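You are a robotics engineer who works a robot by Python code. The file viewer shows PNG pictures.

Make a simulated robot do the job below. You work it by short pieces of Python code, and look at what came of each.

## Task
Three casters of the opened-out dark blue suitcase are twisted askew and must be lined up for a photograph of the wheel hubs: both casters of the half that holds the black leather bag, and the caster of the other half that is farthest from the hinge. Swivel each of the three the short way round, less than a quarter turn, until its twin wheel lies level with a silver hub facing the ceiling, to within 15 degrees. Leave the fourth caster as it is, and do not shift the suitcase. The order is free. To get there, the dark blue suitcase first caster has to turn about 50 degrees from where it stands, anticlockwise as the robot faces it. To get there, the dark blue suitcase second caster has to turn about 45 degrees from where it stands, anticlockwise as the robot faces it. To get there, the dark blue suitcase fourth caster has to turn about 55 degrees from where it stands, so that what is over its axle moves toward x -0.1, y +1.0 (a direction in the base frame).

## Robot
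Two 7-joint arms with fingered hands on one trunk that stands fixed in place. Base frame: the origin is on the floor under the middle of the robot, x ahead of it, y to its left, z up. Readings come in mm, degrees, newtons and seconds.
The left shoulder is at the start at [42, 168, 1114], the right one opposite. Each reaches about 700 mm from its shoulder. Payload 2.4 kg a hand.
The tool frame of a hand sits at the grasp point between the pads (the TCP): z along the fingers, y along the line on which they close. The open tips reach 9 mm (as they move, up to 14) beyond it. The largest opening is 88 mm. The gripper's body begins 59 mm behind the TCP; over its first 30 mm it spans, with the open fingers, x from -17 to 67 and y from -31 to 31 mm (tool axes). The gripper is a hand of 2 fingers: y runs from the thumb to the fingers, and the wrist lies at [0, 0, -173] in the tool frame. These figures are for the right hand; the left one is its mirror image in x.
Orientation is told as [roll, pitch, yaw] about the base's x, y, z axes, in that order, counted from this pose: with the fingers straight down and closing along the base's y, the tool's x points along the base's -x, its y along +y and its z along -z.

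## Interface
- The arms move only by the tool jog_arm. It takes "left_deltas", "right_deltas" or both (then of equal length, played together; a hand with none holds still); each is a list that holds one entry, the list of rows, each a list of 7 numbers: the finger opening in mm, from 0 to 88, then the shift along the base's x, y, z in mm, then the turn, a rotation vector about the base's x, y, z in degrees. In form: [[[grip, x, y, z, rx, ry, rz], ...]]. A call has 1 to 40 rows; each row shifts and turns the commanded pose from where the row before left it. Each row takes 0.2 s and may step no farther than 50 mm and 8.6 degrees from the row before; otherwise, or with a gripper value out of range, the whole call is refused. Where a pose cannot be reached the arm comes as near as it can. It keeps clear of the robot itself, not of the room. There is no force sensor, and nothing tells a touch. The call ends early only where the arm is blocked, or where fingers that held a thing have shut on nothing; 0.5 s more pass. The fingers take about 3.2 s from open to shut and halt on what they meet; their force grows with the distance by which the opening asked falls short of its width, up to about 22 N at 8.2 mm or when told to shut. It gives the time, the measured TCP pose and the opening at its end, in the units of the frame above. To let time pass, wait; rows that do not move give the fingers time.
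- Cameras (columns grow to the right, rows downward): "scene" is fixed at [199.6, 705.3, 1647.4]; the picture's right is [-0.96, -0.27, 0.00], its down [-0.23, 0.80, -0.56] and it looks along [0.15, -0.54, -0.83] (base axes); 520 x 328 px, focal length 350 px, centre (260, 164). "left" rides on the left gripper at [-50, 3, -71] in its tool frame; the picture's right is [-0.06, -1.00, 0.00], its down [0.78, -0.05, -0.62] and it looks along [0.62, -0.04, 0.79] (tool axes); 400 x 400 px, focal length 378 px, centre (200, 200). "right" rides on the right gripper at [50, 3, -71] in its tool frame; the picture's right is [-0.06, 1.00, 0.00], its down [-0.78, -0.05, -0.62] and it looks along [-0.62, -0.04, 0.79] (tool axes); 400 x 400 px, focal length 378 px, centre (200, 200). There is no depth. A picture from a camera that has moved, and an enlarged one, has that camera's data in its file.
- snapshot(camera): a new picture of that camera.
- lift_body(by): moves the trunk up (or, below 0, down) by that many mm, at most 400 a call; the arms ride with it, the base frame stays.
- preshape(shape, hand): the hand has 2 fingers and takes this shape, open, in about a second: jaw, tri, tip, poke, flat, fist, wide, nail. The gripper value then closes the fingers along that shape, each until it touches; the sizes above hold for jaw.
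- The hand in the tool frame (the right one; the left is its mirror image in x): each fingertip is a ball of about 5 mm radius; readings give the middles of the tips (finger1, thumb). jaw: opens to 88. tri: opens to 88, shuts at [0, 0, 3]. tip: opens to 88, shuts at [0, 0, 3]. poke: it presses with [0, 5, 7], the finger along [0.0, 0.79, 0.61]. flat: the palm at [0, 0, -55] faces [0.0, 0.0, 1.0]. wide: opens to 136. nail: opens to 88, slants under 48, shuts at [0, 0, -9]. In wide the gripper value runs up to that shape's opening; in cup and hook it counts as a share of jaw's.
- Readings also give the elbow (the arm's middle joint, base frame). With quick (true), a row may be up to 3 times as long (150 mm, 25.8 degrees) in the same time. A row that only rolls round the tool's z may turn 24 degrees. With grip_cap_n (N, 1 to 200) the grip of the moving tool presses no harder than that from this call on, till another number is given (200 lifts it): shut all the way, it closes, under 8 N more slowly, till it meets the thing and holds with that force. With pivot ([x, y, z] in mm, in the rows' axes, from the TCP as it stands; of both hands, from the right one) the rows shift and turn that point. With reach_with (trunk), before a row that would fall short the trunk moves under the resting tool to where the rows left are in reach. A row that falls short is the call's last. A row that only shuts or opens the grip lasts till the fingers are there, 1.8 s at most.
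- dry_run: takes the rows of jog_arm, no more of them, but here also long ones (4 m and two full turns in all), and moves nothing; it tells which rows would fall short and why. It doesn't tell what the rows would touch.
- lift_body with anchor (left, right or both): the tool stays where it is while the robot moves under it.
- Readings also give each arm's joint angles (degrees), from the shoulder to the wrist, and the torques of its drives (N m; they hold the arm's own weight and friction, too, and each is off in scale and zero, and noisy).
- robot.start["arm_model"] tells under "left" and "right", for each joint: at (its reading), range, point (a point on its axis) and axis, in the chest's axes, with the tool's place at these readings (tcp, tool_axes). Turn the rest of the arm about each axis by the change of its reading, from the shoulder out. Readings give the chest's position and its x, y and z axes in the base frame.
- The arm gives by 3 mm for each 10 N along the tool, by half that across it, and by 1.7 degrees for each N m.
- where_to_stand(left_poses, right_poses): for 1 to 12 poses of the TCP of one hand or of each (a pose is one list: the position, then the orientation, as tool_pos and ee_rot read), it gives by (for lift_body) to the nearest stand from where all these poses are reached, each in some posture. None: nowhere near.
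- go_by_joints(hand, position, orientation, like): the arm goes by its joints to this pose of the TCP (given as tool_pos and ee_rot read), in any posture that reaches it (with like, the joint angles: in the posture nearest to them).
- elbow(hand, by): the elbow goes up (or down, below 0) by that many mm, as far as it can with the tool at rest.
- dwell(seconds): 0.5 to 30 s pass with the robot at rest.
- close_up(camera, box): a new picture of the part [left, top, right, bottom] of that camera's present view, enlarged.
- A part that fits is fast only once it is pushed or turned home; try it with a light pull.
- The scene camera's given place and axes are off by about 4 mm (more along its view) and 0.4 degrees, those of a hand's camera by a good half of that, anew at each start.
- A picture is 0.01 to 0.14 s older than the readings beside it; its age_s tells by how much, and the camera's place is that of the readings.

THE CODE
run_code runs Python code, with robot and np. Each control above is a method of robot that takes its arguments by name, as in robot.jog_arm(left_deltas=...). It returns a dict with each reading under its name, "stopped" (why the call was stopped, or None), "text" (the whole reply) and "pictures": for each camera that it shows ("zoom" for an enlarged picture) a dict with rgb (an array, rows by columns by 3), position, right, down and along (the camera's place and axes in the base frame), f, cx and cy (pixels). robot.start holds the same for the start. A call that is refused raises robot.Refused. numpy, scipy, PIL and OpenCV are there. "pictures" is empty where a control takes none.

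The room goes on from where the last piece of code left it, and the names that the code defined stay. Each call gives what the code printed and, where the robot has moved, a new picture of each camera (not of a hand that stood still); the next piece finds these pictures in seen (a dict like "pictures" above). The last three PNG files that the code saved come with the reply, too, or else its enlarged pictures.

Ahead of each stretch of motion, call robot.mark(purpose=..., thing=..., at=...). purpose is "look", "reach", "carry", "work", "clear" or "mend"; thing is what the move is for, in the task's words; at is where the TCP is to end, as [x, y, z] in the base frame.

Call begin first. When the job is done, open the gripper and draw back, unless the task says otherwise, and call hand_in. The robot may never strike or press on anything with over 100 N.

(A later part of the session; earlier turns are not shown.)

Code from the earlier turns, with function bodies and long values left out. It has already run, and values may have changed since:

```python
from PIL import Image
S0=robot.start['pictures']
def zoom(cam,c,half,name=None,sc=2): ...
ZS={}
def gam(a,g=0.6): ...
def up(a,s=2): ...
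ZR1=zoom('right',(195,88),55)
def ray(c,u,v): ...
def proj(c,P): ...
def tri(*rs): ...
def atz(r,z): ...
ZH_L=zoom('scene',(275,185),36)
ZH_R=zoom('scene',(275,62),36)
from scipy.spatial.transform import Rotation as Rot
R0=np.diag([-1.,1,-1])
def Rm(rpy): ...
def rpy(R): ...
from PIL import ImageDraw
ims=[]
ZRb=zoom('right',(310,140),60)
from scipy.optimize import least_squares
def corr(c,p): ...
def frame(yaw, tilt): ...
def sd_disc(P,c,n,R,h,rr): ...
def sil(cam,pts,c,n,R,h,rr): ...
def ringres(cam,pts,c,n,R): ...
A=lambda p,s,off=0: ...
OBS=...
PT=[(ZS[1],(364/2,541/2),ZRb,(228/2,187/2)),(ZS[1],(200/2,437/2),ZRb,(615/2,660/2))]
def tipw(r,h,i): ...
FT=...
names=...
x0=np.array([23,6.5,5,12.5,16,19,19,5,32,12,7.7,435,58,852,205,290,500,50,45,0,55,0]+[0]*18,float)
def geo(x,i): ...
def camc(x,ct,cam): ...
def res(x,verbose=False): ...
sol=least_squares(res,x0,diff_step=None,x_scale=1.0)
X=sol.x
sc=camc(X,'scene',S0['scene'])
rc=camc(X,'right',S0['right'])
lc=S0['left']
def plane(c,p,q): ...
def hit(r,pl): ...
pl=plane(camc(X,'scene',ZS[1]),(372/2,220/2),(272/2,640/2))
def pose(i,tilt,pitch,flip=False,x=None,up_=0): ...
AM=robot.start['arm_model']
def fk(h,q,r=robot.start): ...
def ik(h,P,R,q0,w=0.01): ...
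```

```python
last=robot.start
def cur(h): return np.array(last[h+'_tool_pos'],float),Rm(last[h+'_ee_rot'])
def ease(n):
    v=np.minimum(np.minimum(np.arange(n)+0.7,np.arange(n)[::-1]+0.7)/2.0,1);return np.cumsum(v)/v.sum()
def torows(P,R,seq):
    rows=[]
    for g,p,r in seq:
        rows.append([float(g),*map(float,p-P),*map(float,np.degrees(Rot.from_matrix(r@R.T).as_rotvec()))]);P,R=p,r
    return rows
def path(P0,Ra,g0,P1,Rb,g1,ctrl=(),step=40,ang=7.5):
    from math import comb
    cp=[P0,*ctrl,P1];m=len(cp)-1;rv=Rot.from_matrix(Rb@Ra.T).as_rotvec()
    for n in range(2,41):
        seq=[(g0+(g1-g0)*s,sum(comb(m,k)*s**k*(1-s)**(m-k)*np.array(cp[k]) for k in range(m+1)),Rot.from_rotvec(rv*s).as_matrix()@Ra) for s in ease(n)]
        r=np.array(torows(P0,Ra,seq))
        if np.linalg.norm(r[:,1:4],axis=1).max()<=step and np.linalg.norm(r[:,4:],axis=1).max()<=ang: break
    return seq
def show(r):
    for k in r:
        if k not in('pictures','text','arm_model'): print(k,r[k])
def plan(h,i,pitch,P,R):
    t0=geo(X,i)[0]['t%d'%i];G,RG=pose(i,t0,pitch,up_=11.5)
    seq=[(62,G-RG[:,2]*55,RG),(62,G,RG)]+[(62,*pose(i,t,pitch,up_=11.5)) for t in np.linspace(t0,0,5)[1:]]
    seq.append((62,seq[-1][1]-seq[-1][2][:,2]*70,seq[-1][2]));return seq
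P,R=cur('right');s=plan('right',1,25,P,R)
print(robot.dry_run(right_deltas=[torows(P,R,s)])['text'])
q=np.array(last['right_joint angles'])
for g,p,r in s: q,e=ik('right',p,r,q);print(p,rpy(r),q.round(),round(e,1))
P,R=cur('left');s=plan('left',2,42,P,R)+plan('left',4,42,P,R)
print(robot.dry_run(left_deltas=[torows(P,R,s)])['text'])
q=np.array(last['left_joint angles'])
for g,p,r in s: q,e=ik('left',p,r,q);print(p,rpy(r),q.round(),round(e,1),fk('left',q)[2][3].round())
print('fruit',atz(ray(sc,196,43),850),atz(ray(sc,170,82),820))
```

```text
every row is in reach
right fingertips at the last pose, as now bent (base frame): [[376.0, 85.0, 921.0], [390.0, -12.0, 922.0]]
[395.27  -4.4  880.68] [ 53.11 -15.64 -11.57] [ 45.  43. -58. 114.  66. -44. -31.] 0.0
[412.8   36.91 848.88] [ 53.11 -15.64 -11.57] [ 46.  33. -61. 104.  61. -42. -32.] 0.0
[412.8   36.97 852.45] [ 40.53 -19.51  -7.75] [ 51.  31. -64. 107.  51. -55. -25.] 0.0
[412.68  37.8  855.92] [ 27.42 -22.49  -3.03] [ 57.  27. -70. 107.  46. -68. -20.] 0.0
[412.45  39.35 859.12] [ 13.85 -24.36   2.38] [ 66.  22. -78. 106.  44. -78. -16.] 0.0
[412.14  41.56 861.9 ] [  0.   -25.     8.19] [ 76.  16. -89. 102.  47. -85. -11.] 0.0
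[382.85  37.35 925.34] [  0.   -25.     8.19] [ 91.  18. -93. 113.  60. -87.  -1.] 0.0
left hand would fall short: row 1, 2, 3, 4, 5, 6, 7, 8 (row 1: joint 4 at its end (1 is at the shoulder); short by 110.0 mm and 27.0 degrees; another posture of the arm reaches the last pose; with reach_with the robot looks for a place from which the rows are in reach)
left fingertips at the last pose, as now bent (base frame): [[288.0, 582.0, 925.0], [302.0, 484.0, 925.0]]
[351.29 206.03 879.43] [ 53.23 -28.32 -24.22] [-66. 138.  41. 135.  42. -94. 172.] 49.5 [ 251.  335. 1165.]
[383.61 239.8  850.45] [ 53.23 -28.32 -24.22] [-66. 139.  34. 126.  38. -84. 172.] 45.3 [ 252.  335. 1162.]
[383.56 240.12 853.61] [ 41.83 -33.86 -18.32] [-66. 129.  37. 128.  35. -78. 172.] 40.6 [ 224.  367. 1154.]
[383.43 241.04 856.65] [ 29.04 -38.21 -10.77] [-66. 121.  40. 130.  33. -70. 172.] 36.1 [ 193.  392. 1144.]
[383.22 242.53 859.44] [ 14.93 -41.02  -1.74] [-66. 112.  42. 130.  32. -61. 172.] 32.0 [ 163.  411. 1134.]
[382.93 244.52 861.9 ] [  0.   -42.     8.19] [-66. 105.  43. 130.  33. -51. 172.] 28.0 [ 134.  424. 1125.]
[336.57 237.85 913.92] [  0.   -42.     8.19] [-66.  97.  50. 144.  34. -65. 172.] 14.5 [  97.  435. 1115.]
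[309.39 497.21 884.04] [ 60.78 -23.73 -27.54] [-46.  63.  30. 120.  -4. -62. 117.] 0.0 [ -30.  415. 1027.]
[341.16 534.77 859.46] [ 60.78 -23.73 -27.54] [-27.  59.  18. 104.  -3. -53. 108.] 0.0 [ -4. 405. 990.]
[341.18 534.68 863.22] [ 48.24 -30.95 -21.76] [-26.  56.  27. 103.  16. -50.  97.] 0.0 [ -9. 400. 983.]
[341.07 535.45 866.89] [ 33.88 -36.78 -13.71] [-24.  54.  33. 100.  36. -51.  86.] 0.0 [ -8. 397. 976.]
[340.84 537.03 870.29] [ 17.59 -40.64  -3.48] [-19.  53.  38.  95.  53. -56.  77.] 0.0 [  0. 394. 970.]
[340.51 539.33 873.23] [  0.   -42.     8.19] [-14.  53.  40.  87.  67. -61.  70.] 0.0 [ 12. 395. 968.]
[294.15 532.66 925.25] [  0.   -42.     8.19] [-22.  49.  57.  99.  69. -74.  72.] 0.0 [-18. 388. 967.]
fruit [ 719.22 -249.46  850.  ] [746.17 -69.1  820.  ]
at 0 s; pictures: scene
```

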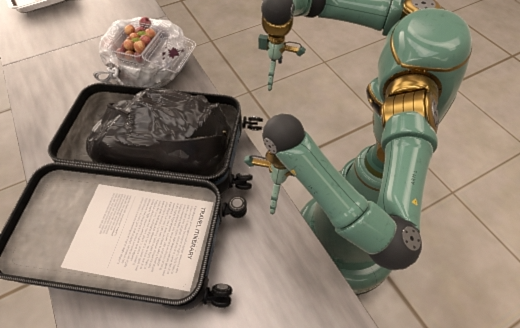

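```python
def pose(i,tilt,pitch,psi=0,up_=11.5,x=None):
    g,B,C,a,t,n=geo(X if x is None else x,i);a,t,n=frame(g['yaw'],tilt)
    C=B+a*g['L']-t*g['trail'];s=np.radians(psi)
    a2=np.cos(s)*a-np.sin(s)*t;y=np.cos(s)*t+np.sin(s)*a
    p=np.radians(pitch);z=-(np.cos(p)*n+np.sin(p)*a2)
    return C+n*up_,np.stack([np.cross(y,z),y,z],1)
def plan(i,pitch,psi):
    t0=geo(X,i)[0]['t%d'%i];G,RG=pose(i,t0,pitch,psi)
    seq=[(62,G-RG[:,2]*55,RG),(62,G,RG)]+[(62,*pose(i,t,pitch,psi)) for t in np.linspace(t0,0,5)[1:]]
    seq.append((62,seq[-1][1]-seq[-1][2][:,2]*70,seq[-1][2]));return seq
P,R=cur('right');s=plan(1,30,10)+plan(2,40,25)
print(robot.dry_run(right_deltas=[torows(P,R,s)])['text'])
q=np.array(last['right_joint angles'])
for g,p,r in s: q,e=ik('right',p,r,q);print(p,rpy(r),q.round(),round(e,1),fk('right',q)[2][3].round(),fk('right',q)[2][5].round(),'tip',(p+r@[0,-36,7]).round())
P,R=cur('left');s=plan(4,45,0)
print(robot.dry_run(left_deltas=[torows(P,R,s)])['text'])
q=np.array(last['left_joint angles'])
for g,p,r in s: q,e=ik('left',p,r,q);print(p,rpy(r),q.round(),round(e,1),fk('left',q)[2][3].round(),fk('left',q)[2][5].round(),'tip',(p+r@[0,-36,7]).round())
```

```text
every row is in reach
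right fingertips at the last pose, as now bent (base frame): [[319.0, 262.0, 912.0], [372.0, 179.0, 913.0]]
[391.66  -6.27 875.59] [ 57.37 -25.77 -10.54] [ 44.  46. -62. 116.  62. -32. -38.] 0.0 [ 179. -347.  963.] [ 325. -142.  960.] tip [404. -22. 845.]
[412.8   36.91 848.88] [ 57.37 -25.77 -10.54] [ 44.  35. -64. 105.  58. -32. -39.] 0.0 [ 200. -303.  940.] [346. -99. 933.] tip [425.  21. 818.]
[412.8   36.97 852.45] [ 43.7  -29.17  -4.21] [ 48.  33. -65. 108.  47. -47. -32.] 0.0 [ 214. -293.  946.] [343. -78. 962.] tip [426.  15. 826.]
[412.68  37.8  855.92] [ 29.3  -31.1    3.05] [ 53.  29. -68. 110.  41. -61. -28.] 0.0 [ 234. -277.  957.] [339. -51. 985.] tip [426.  11. 836.]
[412.45  39.35 859.12] [ 14.57 -31.38  10.72] [ 61.  25. -74. 109.  38. -73. -26.] 0.0 [ 258. -257.  976.] [ 335.  -20. 1002.] tip [427.   8. 846.]
[412.14  41.56 861.9 ] [  0.   -30.    18.19] [ 70.  20. -84. 107.  39. -82. -23.] 0.0 [ 282. -232. 1004.] [ 330.   15. 1012.] tip [427.   8. 856.]
[378.88  30.64 922.52] [  0.   -30.    18.19] [ 84.  23. -88. 120.  50. -86. -12.] 0.0 [ 297. -247. 1065.] [ 297.    4. 1072.] tip [393.  -2. 916.]
[357.64 195.35 869.79] [ 61.18 -43.16  -9.67] [ 47.  11. -80. 102.   5. -36.  -5.] 0.0 [ 228. -191.  918.] [276.  55. 931.] tip [379. 180. 844.]
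[383.61 239.8  850.45] [ 61.18 -43.16  -9.67] [ 49.   0. -81.  84.   5. -29.  -5.] 0.0 [ 235. -142.  924.] [302. 100. 911.] tip [405. 225. 825.]
[383.56 240.12 853.61] [ 45.85 -45.6    1.09] [ 56.  -2. -85.  85.  12. -41. -10.] 0.0 [ 253. -132.  947.] [300. 114. 938.] tip [406. 220. 832.]
[383.43 241.04 856.65] [ 29.76 -45.86  12.64] [ 61.  -5. -87.  84.  19. -52. -15.] 0.0 [ 264. -115.  967.] [297. 134. 961.] tip [406. 218. 840.]
[383.22 242.53 859.44] [ 14.16 -43.9   23.69] [ 65. -10. -88.  81.  24. -62. -21.] 0.0 [270. -93. 985.] [294. 157. 980.] tip [406. 216. 848.]
[382.93 244.52 861.9 ] [  0.   -40.    33.19] [ 69. -16. -89.  75.  28. -71. -27.] 0.0 [ 269.  -67. 1003.] [290. 184. 994.] tip [406. 217. 857.]
[345.27 219.89 915.52] [  0.   -40.    33.19] [ 77. -11. -90.  95.  35. -82. -18.] 0.0 [ 290.  -89. 1034.] [ 252.  159. 1048.] tip [369. 192. 910.]
every row is in reach
left fingertips at the last pose, as now bent (base frame): [[286.0, 581.0, 922.0], [300.0, 483.0, 922.0]]
[307.1  498.48 882.85] [ 61.98 -25.17 -30.44] [-34.  47.  31. 119.  -3. -55.  97.] 0.0 [-51. 375. 965.] [200. 384. 956.] tip [315. 482. 851.]
[341.16 534.77 859.46] [ 61.98 -25.17 -30.44] [-21.  48.  24. 104.  -3. -48.  92.] 0.0 [-13. 376. 948.] [234. 421. 933.] tip [349. 518. 828.]
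[341.18 534.68 863.22] [ 49.65 -32.92 -24.42] [-22.  49.  30. 103.  17. -48.  86.] 0.0 [-13. 381. 954.] [231. 440. 957.] tip [350. 511. 836.]
[341.07 535.45 866.89] [ 35.21 -39.25 -15.87] [-20.  49.  35. 100.  36. -51.  79.] 0.0 [ -9. 383. 956.] [228. 464. 976.] tip [350. 506. 846.]
[340.84 537.03 870.29] [ 18.43 -43.49  -4.73] [-17.  49.  39.  95.  52. -55.  72.] 0.0 [ -0. 384. 954.] [224. 492. 989.] tip [351. 504. 857.]
[340.51 539.33 873.23] [  0.   -45.     8.19] [-13.  50.  42.  88.  66. -61.  67.] 0.0 [ 12. 386. 955.] [219. 522. 996.] tip [351. 504. 868.]
[291.51 532.28 922.72] [  0.   -45.     8.19] [-21.  46.  58. 100.  68. -73.  69.] 0.0 [-21. 379. 955.] [ 170.  515. 1045.] tip [302. 497. 918.]
at 0 s; pictures: scene
```

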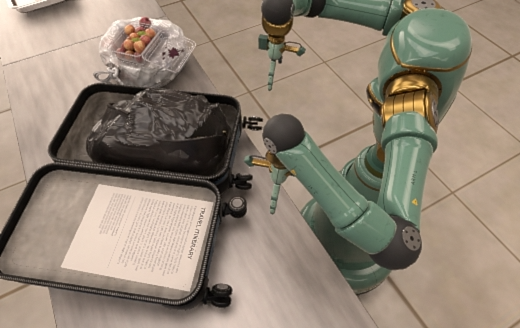

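```python
CMD={h:(88,*cur(h)) for h in('left','right')}
def go(h,seq,**kw):
    global last
    g,P,R=CMD[h];last=robot.jog_arm(**{h+'_deltas':[torows(P,R,seq)]},**kw);CMD[h]=seq[-1]
    p,r=cur(h)
    print('stopped',last['stopped'],'t',last['time_s'],'pos',p,'err',p-seq[-1][1],'rot err',np.degrees(Rot.from_matrix(r@seq[-1][2].T).as_rotvec()),'w',last[h+'_gripper_width'],last[h+'_fingertips'],'\n q',last[h+'_joint angles'],'tau',last[h+'_joint torques'],'elbow',last[h+'_elbow'],'chest',last['chest position'])
    return last
def overlay(cam,ct,i,x=None,s=2.5,tilt=None):
    x=(X if x is None else x).copy()
    if tilt is not None: x[names.index('t%d'%i)]=tilt
    g,B,C,a,t,n=geo(x,i);c=camc(x,ct,cam);im=up(gam(cam['rgb']),s);d=ImageDraw.Draw(im)
    th=np.linspace(0,2*np.pi,48,endpoint=False)[:,None]
    for cen,e1,e2,r,col in((C+n*g['ringH'],a,t,g['ringR'],'red'),(C+n*g['off'],a,t,g['R'],'yellow'),(C-n*g['off'],a,t,g['R'],'cyan'),(B,t,n,g['Rb'],'lime')):
        for u,v in proj(c,cen+r*(np.cos(th)*e1+np.sin(th)*e2))*s: d.ellipse([u-1.5,v-1.5,u+1.5,v+1.5],fill=col)
    return im
G,RG=pose(1,50.4,30,10)
robot.mark(purpose='reach',thing='dark blue suitcase first caster',at=G.tolist())
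g,P,R=CMD['right'];pre=G-RG[:,2]*50
r=go('right',path(P,R,88,pre,RG,64,ctrl=[pre-RG[:,2]*60]))
C1=robot.snapshot(camera='right')['pictures']['right']
overlay(C1,'right',1).save('a.png')
```

```text
stopped None t 3.1 pos [392.   -3.2 873.6] err [-1.58 -0.84  0.47] rot err [-0.17  0.09 -0.04] w 66.2 [[0.1, 37.7, 4.5], [-0.5, -37.9, 2.9]] 
 q [49.2, 47.8, -69.2, 116.0, 58.8, -28.5, -31.9] tau [5.9, 3.5, 2.81, 2.02, -0.01, 0.32, 0.02] elbow [188.4, -351.2, 975.8] chest [25.5, 1.7, 1116.6]
at 3 s; pictures: scene, right, a.png
```

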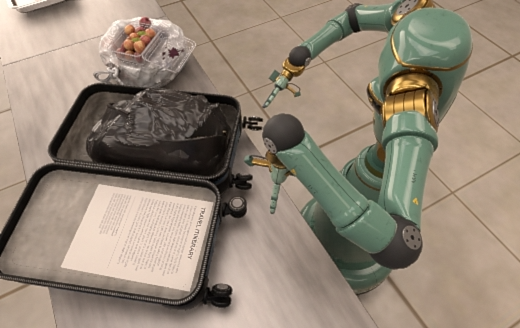

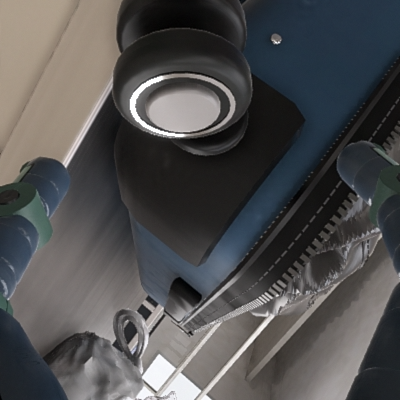

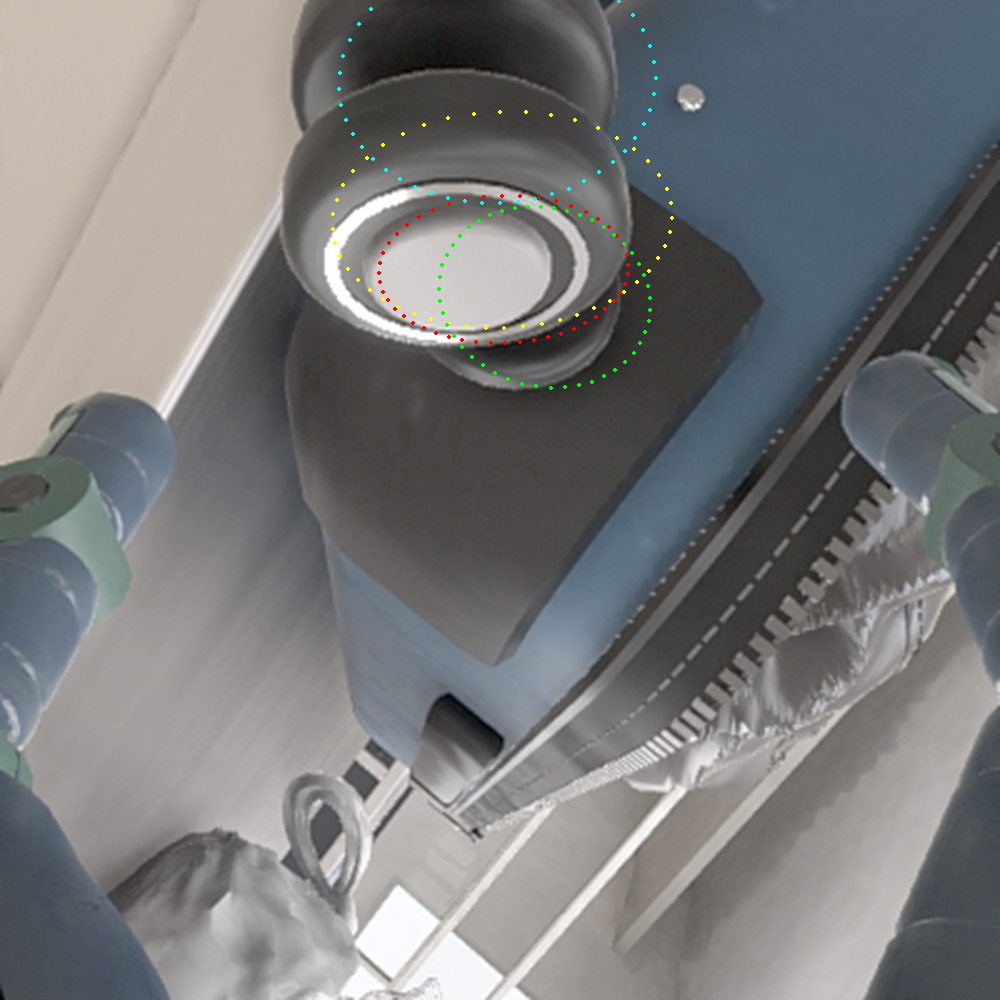

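```python
r1=last
print([proj(C1,tipw(r1,'right',k))*2.5 for k in(0,1)], [proj(camc(X,'right',C1),tipw(r1,'right',k))*2.5 for k in(0,1)])
p,R=cur('right');print('cam in tool',R.T@(C1['position']-p), CMD['right'][2].T@(C1['position']-CMD['right'][1]))
print('start', Rm(robot.start['right_ee_rot']).T@(S0['right']['position']-np.array(robot.start['right_tool_pos'])),Rm(robot.start['left_ee_rot']).T@(S0['left']['position']-np.array(robot.start['left_tool_pos'])))
Za=zoom('right',(50,185),45);Zb=zoom('right',(355,170),45)
up(gam(np.hstack([Za['rgb'],Zb['rgb']])),1.5).save('a.png')
Zs1=zoom('scene',(268,103),32)
im=up(gam(Zs1['rgb'],.8),2);d=ImageDraw.Draw(im)
for k in(0,1):
    u,v=proj(camc(X,'scene',Zs1),tipw(r1,'right',k))*2;d.ellipse([u-3,v-3,u+3,v+3],outline='red');print(u,v)
im.save('b.png')
```

```text
[array([896.65, 412.31]), array([104.38, 467.93])] [array([896.24, 393.36]), array([115.59, 448.62])]
cam in tool [ 50.92   3.74 -70.57] [ 51.89   4.26 -72.12]
start [ 49.58   4.9  -69.59] [-51.28   5.03 -71.38]
501.3488432948502 363.94949711358754
479.22288970426814 369.7163889152897
at 3 s; pictures: a.png, b.png
```

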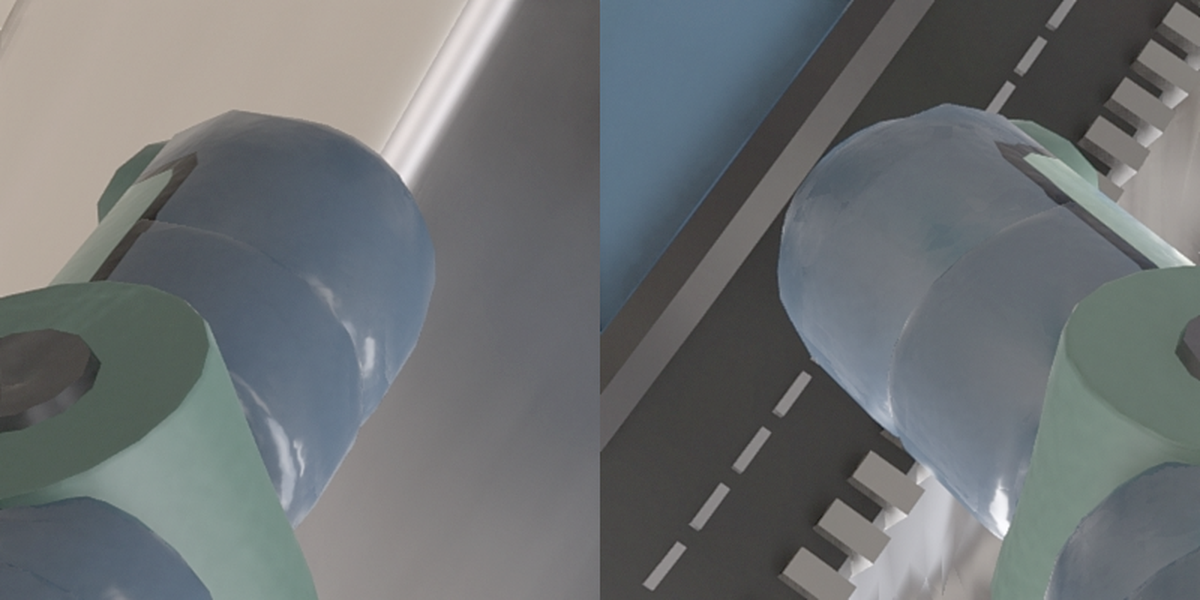

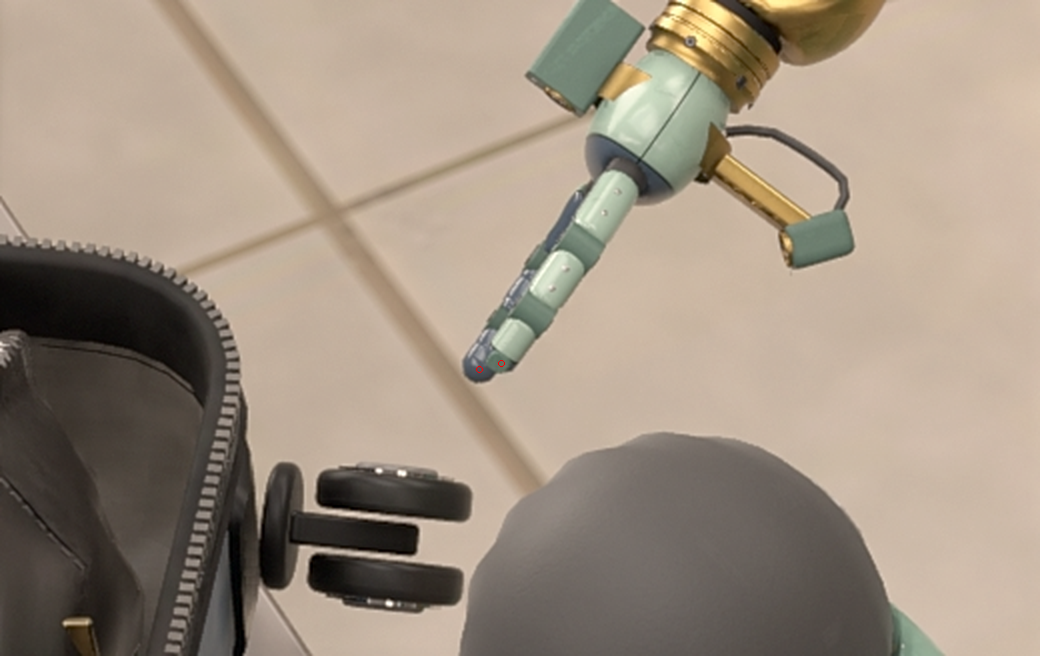

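```python
OBS+=[(1,'right',C1,'ring',A([(455,187),(400,198),(355,225),(333,262),(345,303),(395,331),(455,339),(520,330),(565,303),(582,262),(565,221),(515,195)],2.5)),
(1,'right',C1,'up',A([(455,68),(380,80),(320,115),(288,170),(281,225),(298,285),(530,80),(590,115),(625,170),(632,230),(618,280)],2.5)),
(1,'right',C1,'lo',A([(303,5),(292,60),(298,115),(603,5),(616,65),(610,118)],2.5)),
(1,'right',C1,'base',A([(435,353),(470,381),(520,390),(575,375),(607,342),(620,300)],2.5))]
PT+=[(ZS[1],(364/2,541/2),C1,(691/2.5,97/2.5))]
FT+=[(Zs1,(479/2,367/2),tipw(r1,'right',1)),(Zs1,(502/2,360/2),tipw(r1,'right',0))]
HT=[('right',C1,np.array((118,447))/2.5,tipw(r1,'right',1)),('right',C1,np.array((897,408))/2.5,tipw(r1,'right',0))]
def res2(x):
    return np.concatenate([res(x)]+[(proj(camc(x,ct,c),P)-p)/3 for ct,c,p,P in HT])
def refit():
    global X
    X=least_squares(res2,X).x
    res(X,True);print({k:round(float(v),1) for k,v in zip(names,X)},X[len(names):])
    for i in (1,2,3,4): print(i,geo(X,i)[1:3])
    print([proj(camc(X,ct,c),P)-p for ct,c,p,P in HT])
refit()
print('stud',tri(ray(camc(X,'right',C1),691/2.5,97/2.5),ray(camc(X,'right',ZRb),114,93.5),ray(camc(X,'scene',ZS[1]),182,270.5)))
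sc=camc(X,'scene',S0['scene']);rc=camc(X,'right',S0['right'])
pl=plane(sc,(735/3,392/3),(1135/3,983/3))
print('table edge',[hit(ray(rc,u/3,v/3),pl) for u,v in((870,3),(80,855))],[hit(ray(camc(X,'right',C1),u/2.5,v/2.5),pl) for u,v in((278,228),(172,410))])
overlay(C1,'right',1).save('a.png')
```

```text
1 right ring 0.11
1 right up 0.27
1 right lo 0.36
1 right base 0.29
1 scene up 0.43
1 scene lo 0.43
1 scene base 0.53
2 scene up 0.44
2 scene lo 0.32
2 scene base 0.52
2 scene ring 0.65
3 scene ring 0.5
3 scene up 0.42
3 scene lo 0.4
3 scene base 0.73
4 scene ring 0.14
4 scene up 0.45
4 scene lo 0.56
4 scene base 0.46
1 right ring 0.3
1 right up 0.32
1 right lo 0.25
1 right base 0.24
{'R': 23.1, 'h': 5.8, 'rr': 3.3, 'off': 12.3, 'ringR': 16.7, 'ringH': 19.2, 'Rb': 18.7, 'hb': 3.8, 'L': 30.9, 'trail': 11.7, 'yaw': 8.2, 'x1': 442.2, 'y1': 54.9, 'z1': 843.9, 's2': 206.3, 's3': 297.3, 's4': 507.1, 't1': 50.0, 't2': 45.2, 't3': 3.8, 't4': 53.3, 'dz34': 11.4} [ 2.2  -7.92  5.08  0.51 -0.28  0.28 -0.18  1.12  0.86  0.1  -0.5  -0.14  0.    0.    0.    0.    0.    0.  ]
1 (array([442.17,  54.92, 843.88]), array([412.63,  43.08, 834.93]))
2 (array([412.84, 259.12, 843.88]), array([383.4 , 246.57, 835.59]))
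3 (array([399.89, 349.24, 855.25]), array([370.94, 333.3 , 854.47]))
4 (array([370.05, 556.9 , 855.25]), array([340.44, 545.6 , 845.87]))
[array([-2.24,  3.93]), array([ 6.2 , -2.51])]
stud (array([440.65, 122.13, 839.55]), [np.float64(0.17177206964705216), np.float64(0.18284663548756241), np.float64(0.04347796871134603)])
table edge [array([368.76, 127.35, 802.28]), array([ 694.45, -198.32,  802.18])] [array([452.68,  42.9 , 801.1 ]), array([481.57,  13.93, 800.92])]
at 3 s; pictures: a.png
```

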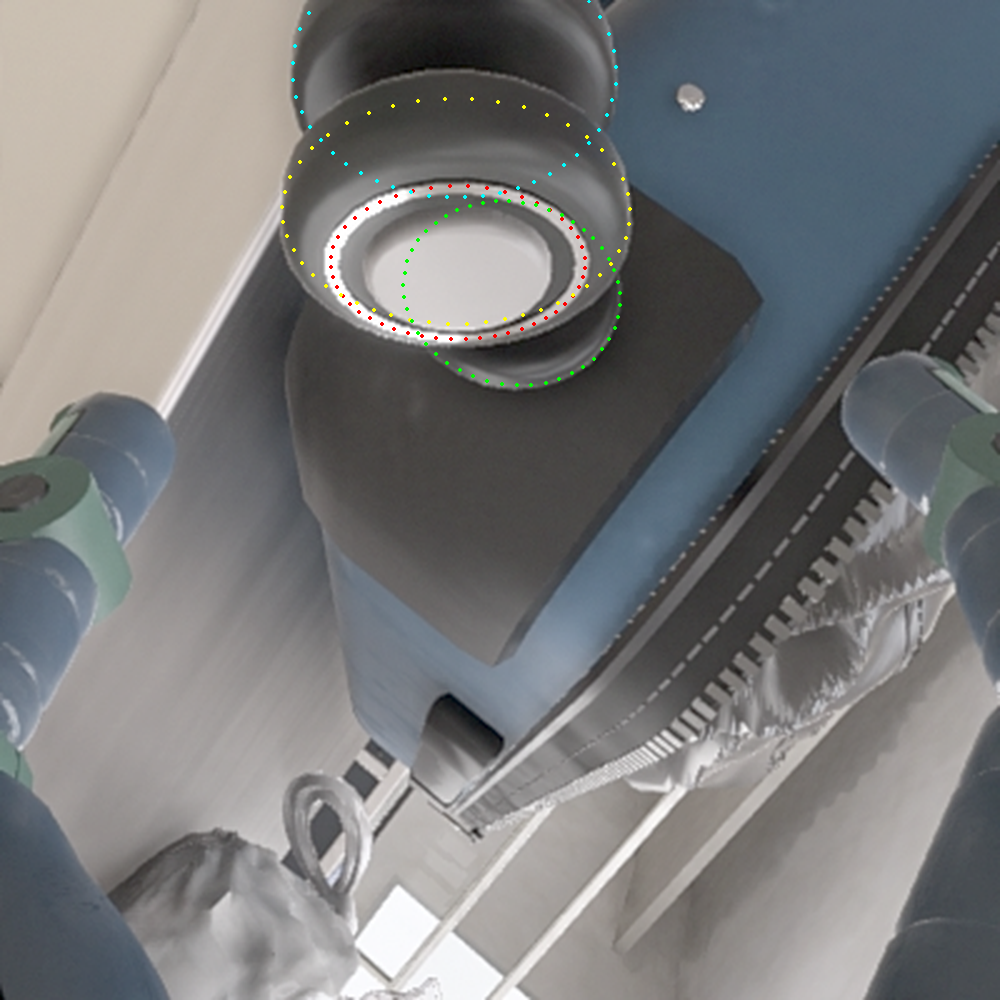

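```python
G,RG=pose(1,50,30,10,up_=12.3)
robot.mark(purpose='reach',thing='dark blue suitcase first caster',at=G.tolist())
g,P,R=CMD['right']
seq=path(P,R,64,G,RG,60,ctrl=[G-RG[:,2]*28],step=16)+[(36,G,RG)]
r=go('right',seq,grip_cap_n=15)
C1b=robot.snapshot(camera='right')['pictures']['right']
overlay(C1b,'right',1).save('a.png')
overlay(zoom('scene',(251,123),27),'scene',1,s=2).save('b.png')
```

```text
stopped None t 5.6 pos [412.3  34.2 841.2] err [-1.67  0.44 -1.63] rot err [-0.58  0.29 -0.11] w 38.9 [[-0.3, 24.6, 3.2], [0.6, -25.5, 2.4]] 
 q [48.9, 37.5, -71.3, 105.0, 55.6, -27.6, -33.5] tau [8.01, 3.21, 4.05, 1.94, -0.1, 0.72, 0.09] elbow [208.1, -311.4, 955.2] chest [25.5, 2.0, 1116.9]
at 6 s; pictures: scene, right, a.png, b.png
```

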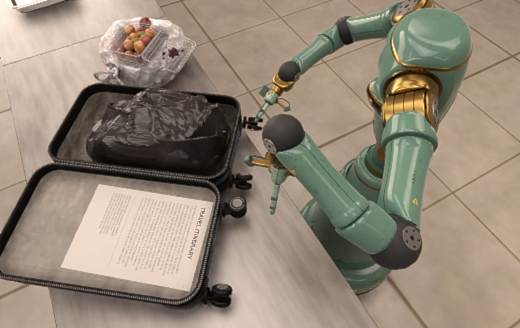

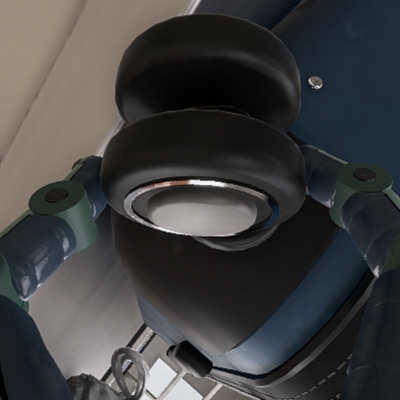

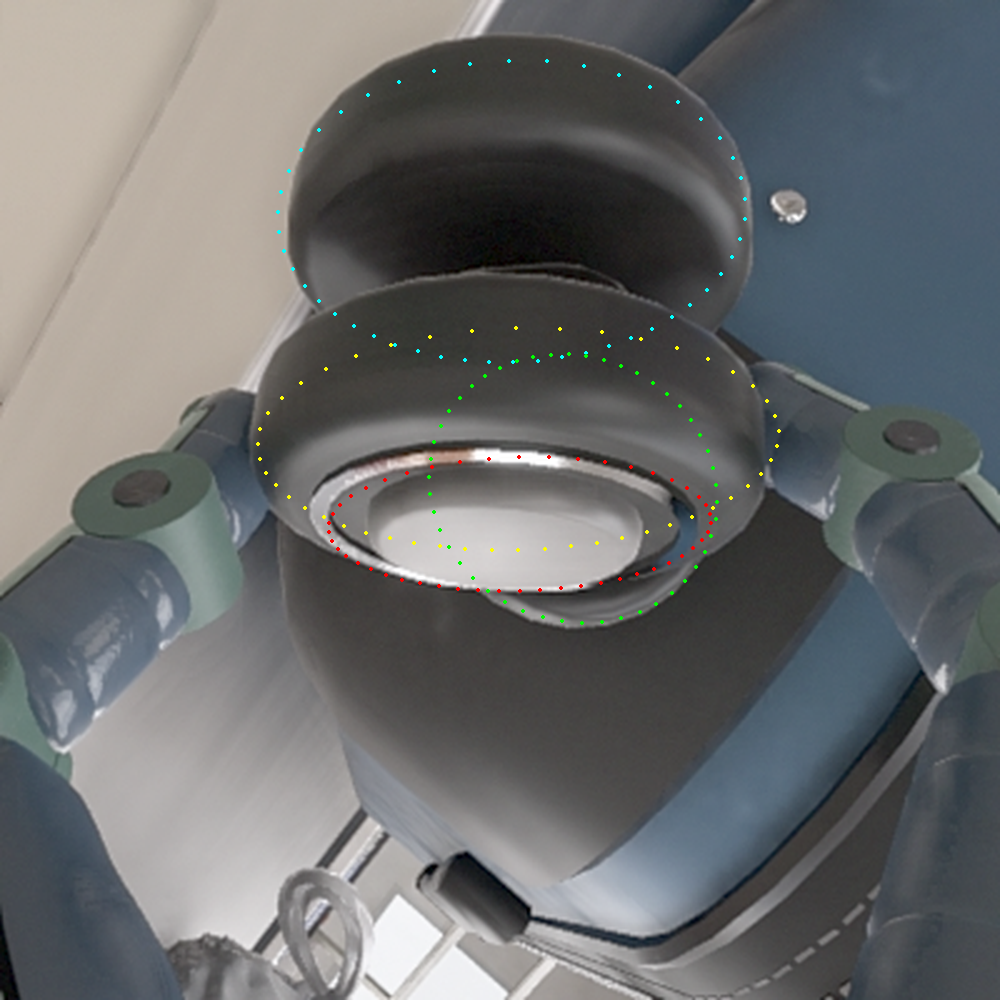

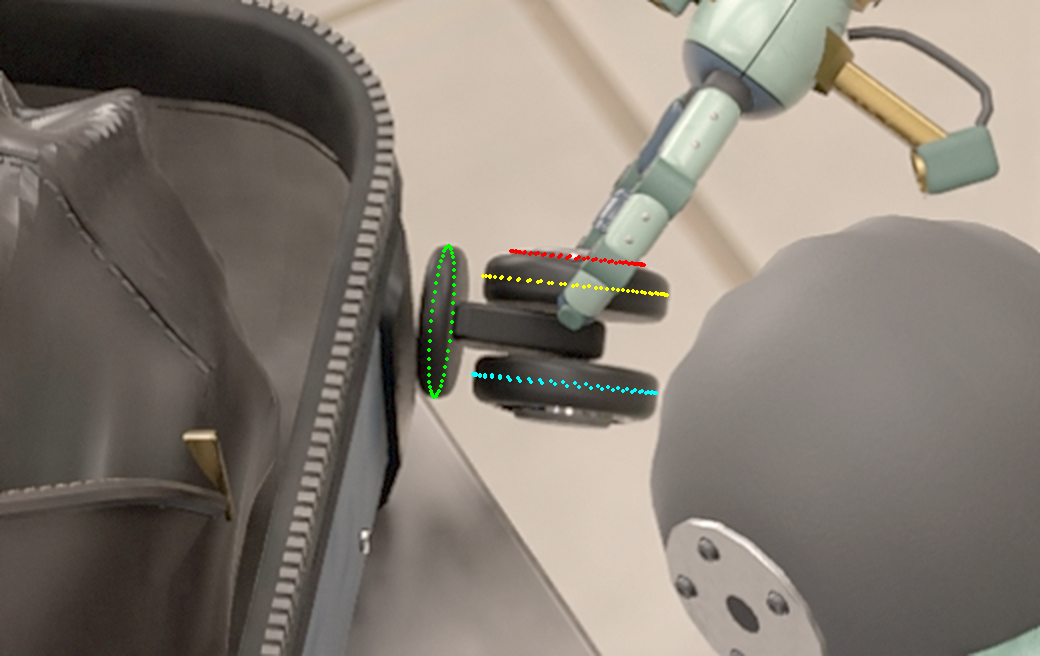

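```python
def fit_tilt(i,obs,t0,free=1.0):
    def f(p):
        x=X.copy();x[names.index('t%d'%i)]=p[0];out=[]
        g,B,C,a,t,n=geo(x,i);B=B+p[1:];C=C+p[1:]
        for ct,cam,kind,pts in obs:
            c=camc(x,ct,cam)
            if kind=='ring': r=ringres(c,pts,C+n*g['ringH'],n,g['ringR'])
            elif kind=='up': r=sil(c,pts,C+n*g['off'],n,g['R'],g['h'],g['rr'])
            elif kind=='lo': r=sil(c,pts,C-n*g['off'],n,g['R'],g['h'],g['rr'])
            else: r=sil(c,pts,B,a,g['Rb'],g['hb'],g['hb']*0.9)
            out.append(r/0.4)
        return np.concatenate(out+[p[1:]/free])
    s=least_squares(f,[t0,0,0,0]);return s.x,np.sqrt((s.fun**2).mean())*0.4
ft=fit_tilt(1,[('right',C1b,'ring',A([(500,456),(400,466),(335,494),(320,520),(345,556),(420,581),(520,590),(600,467),(665,490)],2.5)),
('right',C1b,'up',A([(250,435),(265,370),(320,313),(400,283),(690,315),(750,375),(766,440),(755,505),(270,505)],2.5)),
('right',C1b,'lo',A([(288,220),(305,145),(360,80),(440,42),(530,34),(620,50),(700,97),(745,165),(752,240),(730,310),(300,285)],2.5)),
('right',C1b,'base',A([(490,598),(530,620),(585,628),(645,614),(690,580)],2.5))],50);print(ft)
def turn(i,t0,t1,pitch,psi,grip=36,n=12,up_=12.3):
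    return [(grip,*pose(i,t0+(t1-t0)*s,pitch,psi,up_)) for s in ease(n)]
tend=float(np.clip(50-ft[0][0],-5,2))
seq=turn(1,50,tend,30,10)
robot.mark(purpose='work',thing='dark blue suitcase first caster',at=seq[-1][1].tolist())
r=go('right',seq)
C1c=robot.snapshot(camera='right')['pictures']['right']
overlay(C1c,'right',1,tilt=0).save('a.png')
overlay(zoom('scene',(251,123),27),'scene',1,s=2,tilt=0).save('b.png')
```

```text
(array([53.51,  1.07,  0.07,  0.2 ]), np.float64(0.2333753739460468))
stopped None t 8.3 pos [412.2  40.1 855.2] err [-0.92  0.38 -1.68] rot err [-0.47  0.18 -0.25] w 39.7 [[0.5, 24.3, 2.3], [0.1, -27.0, 2.6]] 
 q [67.5, 18.0, -82.5, 106.1, 36.1, -86.9, -24.6] tau [9.64, -0.76, 3.86, 1.95, -0.25, 0.66, -0.06] elbow [279.0, -225.2, 994.9] chest [25.7, 1.6, 1116.9]
at 8 s; pictures: scene, right, a.png, b.png
```

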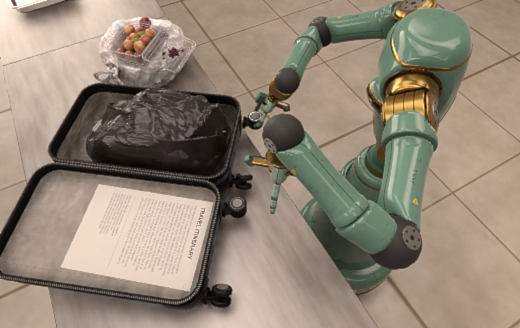

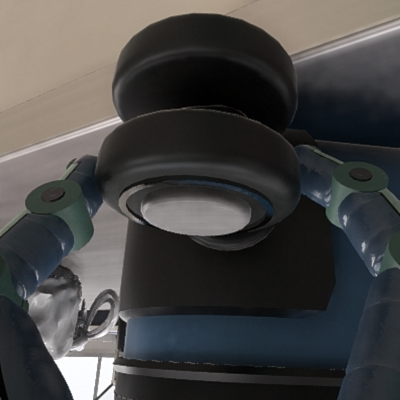

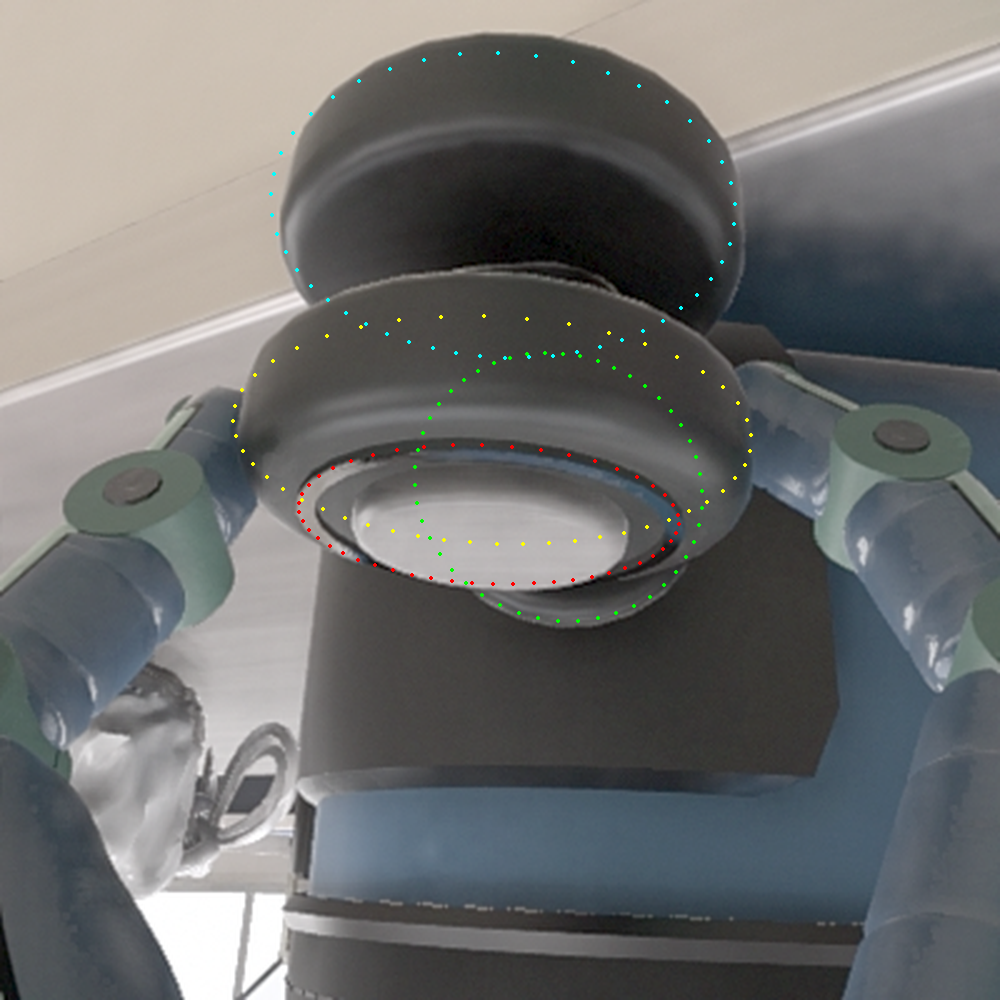

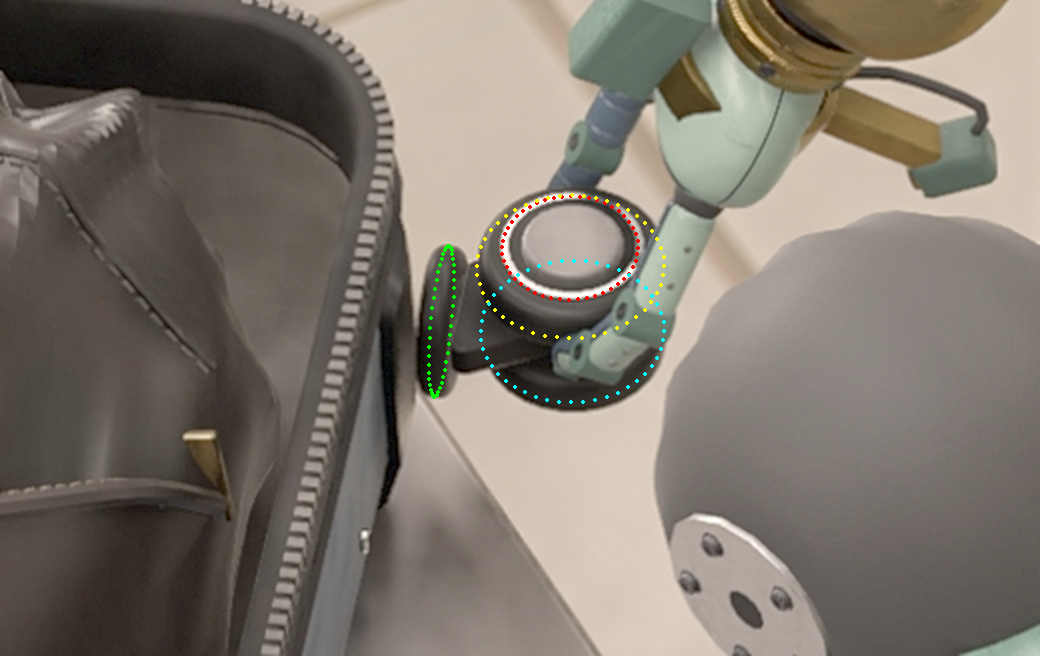

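```python
g,P,R=CMD['right']
P1=P-R[:,2]*45
seqA=[(60,P,R)]+path(P,R,60,P1,R,60,step=22)
G,RG=pose(2,45.2,35,18,up_=12.3);pre=G-RG[:,2]*45
seqB=path(P1,R,60,pre,RG,60,ctrl=[pre-RG[:,2]*70+[10,0,15]],step=35)
chk=seqA+seqB+[(60,G,RG)]+turn(2,45.2,-4,35,18,n=7)
d=robot.dry_run(right_deltas=[torows(P,R,chk)]);print(d['text'])
for g_,p,r_ in seqA+seqB+[(60,G,RG)]: print(p.round(),'thumb',(p+r_@[0,-36,4]).round(),'finger',(p+r_@[0,36,4]).round(),'cam',(p+r_@[67,-8,-59]).round(),'box',(p+r_@[-45,0,-70]).round())
if 'every row' in d['text']:
    robot.mark(purpose='clear',thing='dark blue suitcase first caster',at=P1.tolist())
    go('right',seqA)
    robot.mark(purpose='reach',thing='dark blue suitcase second caster',at=G.tolist())
    r2=go('right',seqB)
    C2=robot.snapshot(camera='right')['pictures']['right']
    overlay(C2,'right',2).save('a.png')
    overlay(zoom('scene',(251,123),27),'scene',1,s=2,tilt=0).save('b.png')
    overlay(zoom('scene',(240,181),27),'scene',2,s=2).save('c.png')
```

```text
every row is in reach
right fingertips at the last pose, as now bent (base frame): [[373.0, 266.0, 852.0], [396.0, 220.0, 856.0]]
[413.  40. 857.] thumb [426.   6. 856.] finger [404.  74. 851.] cam [332.   6. 876.] box [416.  46. 940.]
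[410.  39. 863.] thumb [423.   5. 861.] finger [401.  74. 857.] cam [329.   5. 882.] box [413.  45. 946.]
[402.  37. 876.] thumb [415.   4. 875.] finger [393.  72. 871.] cam [321.   4. 895.] box [405.  44. 959.]
[395.  36. 890.] thumb [408.   2. 889.] finger [385.  70. 885.] cam [314.   2. 909.] box [398.  42. 973.]
[391.  35. 896.] thumb [405.   1. 895.] finger [382.  70. 890.] cam [311.   1. 915.] box [394.  41. 979.]
[387.  46. 897.] thumb [400.  12. 895.] finger [378.  80. 893.] cam [306.  11. 915.] box [390.  49. 980.]
[378.  70. 899.] thumb [392.  37. 893.] finger [368. 105. 899.] cam [298.  33. 913.] box [381.  65. 982.]
[369.  97. 900.] thumb [383.  66. 890.] finger [359. 132. 903.] cam [290.  57. 909.] box [372.  82. 981.]
[363. 122. 898.] thumb [378.  92. 884.] finger [352. 156. 905.] cam [284.  80. 902.] box [366.  97. 977.]
[360. 145. 893.] thumb [375. 117. 876.] finger [348. 177. 905.] cam [281. 102. 892.] box [363. 111. 969.]
[359. 165. 887.] thumb [374. 140. 867.] finger [347. 196. 902.] cam [281. 122. 881.] box [362. 123. 958.]
[360. 184. 878.] thumb [376. 161. 855.] finger [348. 212. 897.] cam [283. 140. 866.] box [364. 133. 944.]
[363. 198. 869.] thumb [379. 177. 844.] finger [350. 224. 890.] cam [286. 154. 853.] box [368. 141. 929.]
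[365. 203. 865.] thumb [381. 184. 838.] finger [352. 228. 887.] cam [288. 160. 847.] box [370. 143. 922.]
[385. 238. 844.] thumb [401. 219. 818.] finger [372. 263. 867.] cam [308. 195. 826.] box [390. 178. 902.]
stopped None t 10.5 pos [390.3  35.6 895.5] err [-1.1   0.53 -0.51] rot err [-0.27  0.15 -0.05] w 60.1 [[-0.3, 35.0, 4.7], [-0.1, -35.4, 2.4]] 
 q [71.3, 19.4, -80.5, 114.7, 40.8, -93.8, -21.1] tau [8.46, -0.06, 2.98, 1.06, -0.08, 0.16, 0.0] elbow [285.5, -234.2, 1013.9] chest [25.6, 1.8, 1116.4]
stopped None t 12.7 pos [361.9 202.8 864.3] err [-2.96 -0.19 -0.27] rot err [-0.43 -0.02  0.08] w 60.1 [[-0.3, 35.0, 4.7], [-0.1, -35.4, 2.4]] 
 q [47.8, 7.6, -77.2, 99.7, 14.7, -42.9, -8.5] tau [7.01, -1.17, 2.02, 2.31, 0.01, 0.28, 0.02] elbow [230.9, -178.3, 918.5] chest [25.4, 2.3, 1116.4]
at 13 s; pictures: scene, right, a.png, b.png, c.png
```

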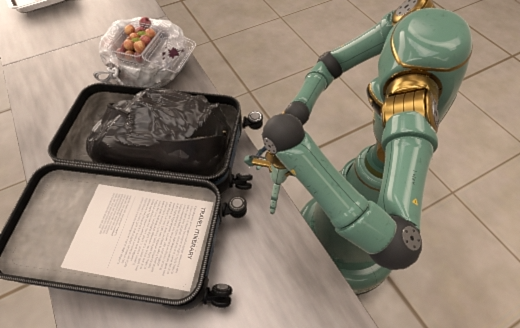

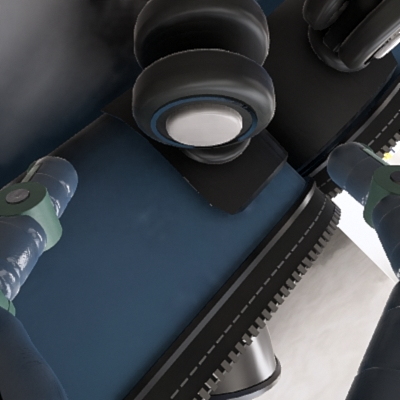

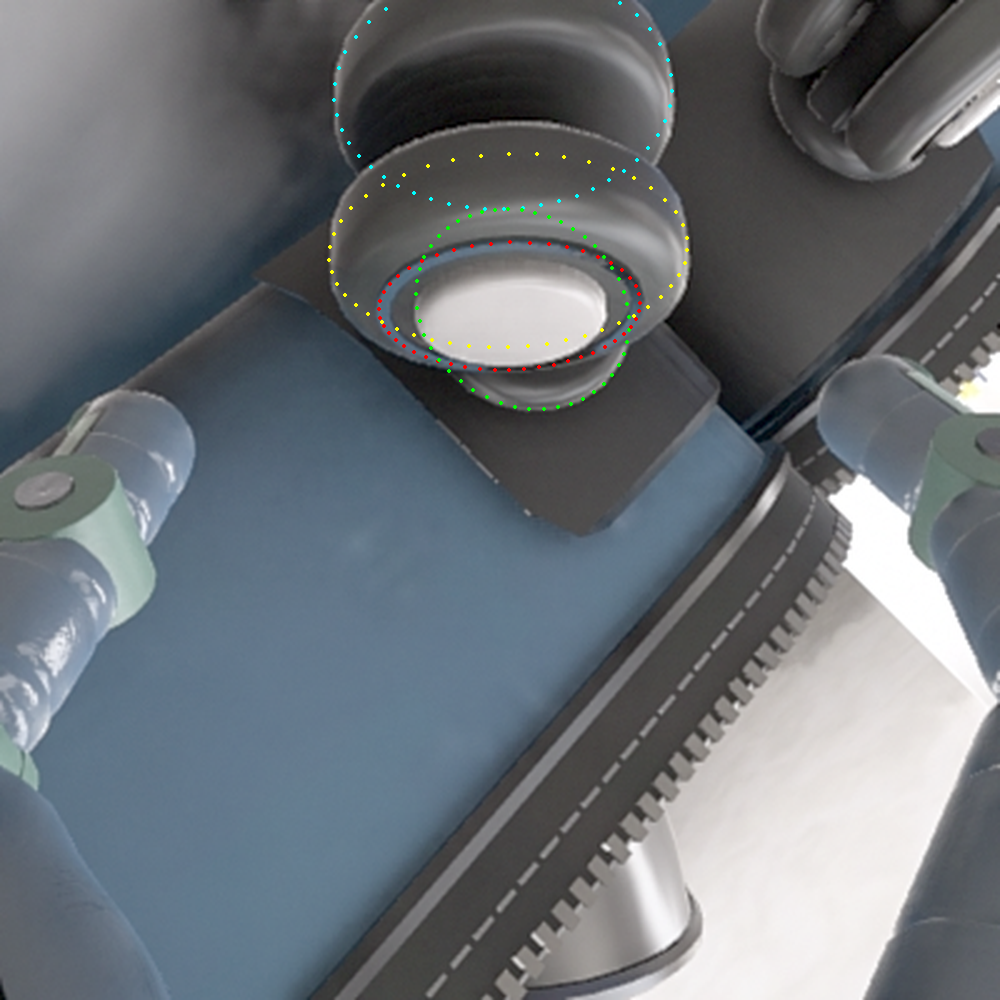

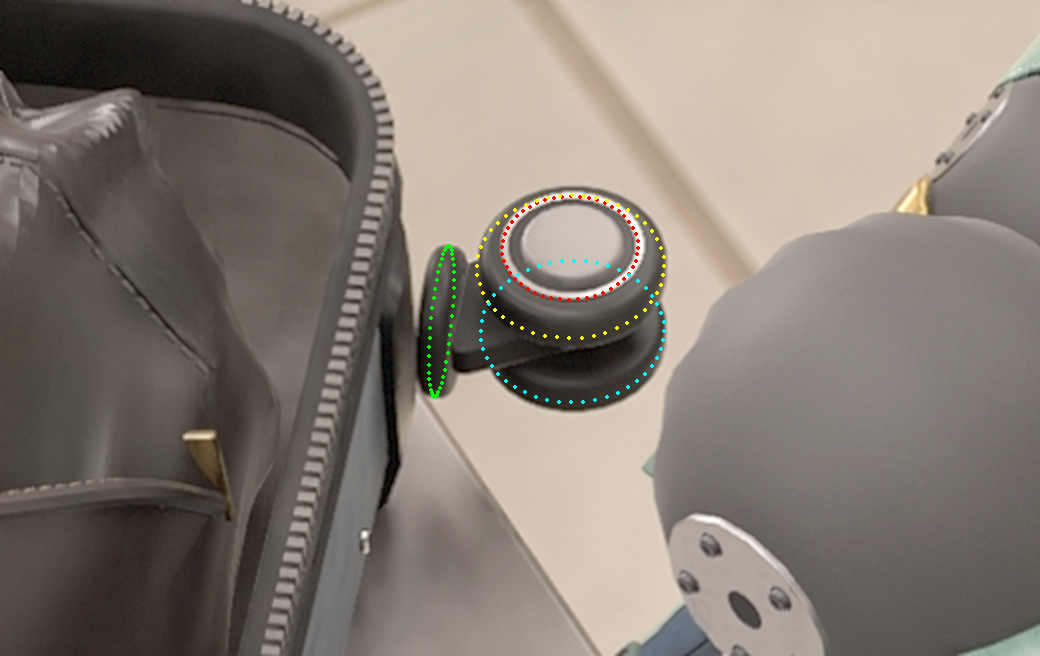

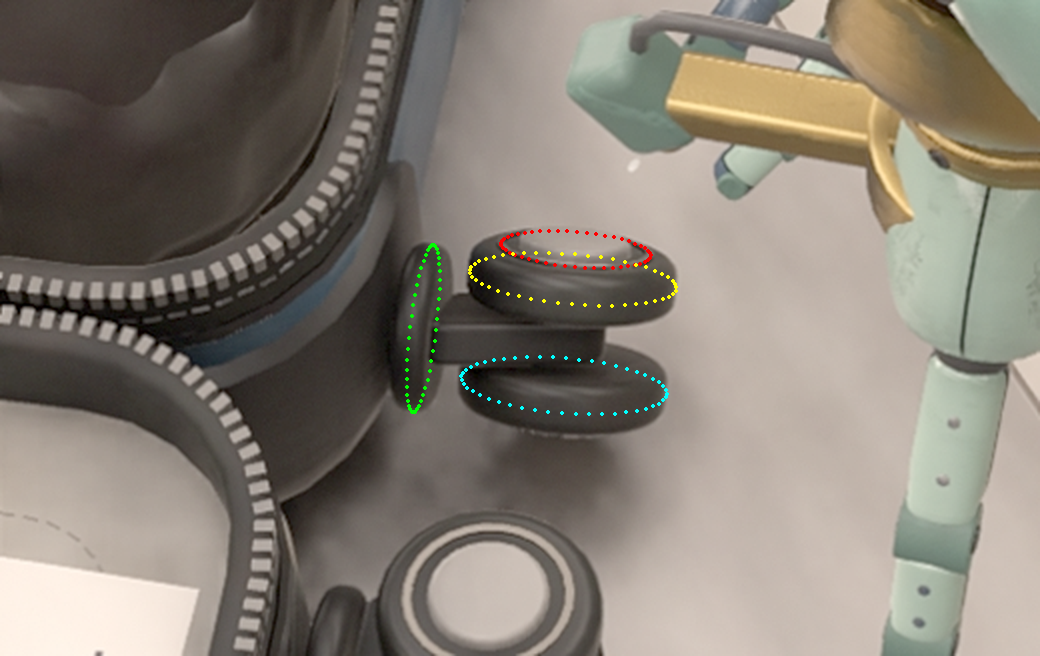

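```python
bias=np.array([1.0,0,0.8])
G,RG=pose(2,45.2,35,18,up_=12.8);G=G+bias
robot.mark(purpose='reach',thing='dark blue suitcase second caster',at=G.tolist())
g,P,R=CMD['right']
r=go('right',path(P,R,60,G,RG,60,step=16)+[(36,G,RG)])
C2b=robot.snapshot(camera='right')['pictures']['right']
overlay(C2b,'right',2).save('a.png')
overlay(zoom('scene',(240,181),27),'scene',2,s=2).save('b.png')
```

```text
stopped None t 14.9 pos [384.7 236.7 845.7] err [-0.99 -0.88  0.29] rot err [-0.5   0.09 -0.08] w 40.3 [[0.3, 25.5, 3.2], [0.4, -24.6, 3.7]] 
 q [49.4, -0.1, -78.1, 85.1, 16.0, -36.2, -10.3] tau [7.22, -0.95, 2.23, 2.13, -0.06, 0.33, -0.01] elbow [235.3, -140.6, 925.4] chest [25.5, 2.5, 1116.4]
at 15 s; pictures: scene, right, a.png, b.png
```

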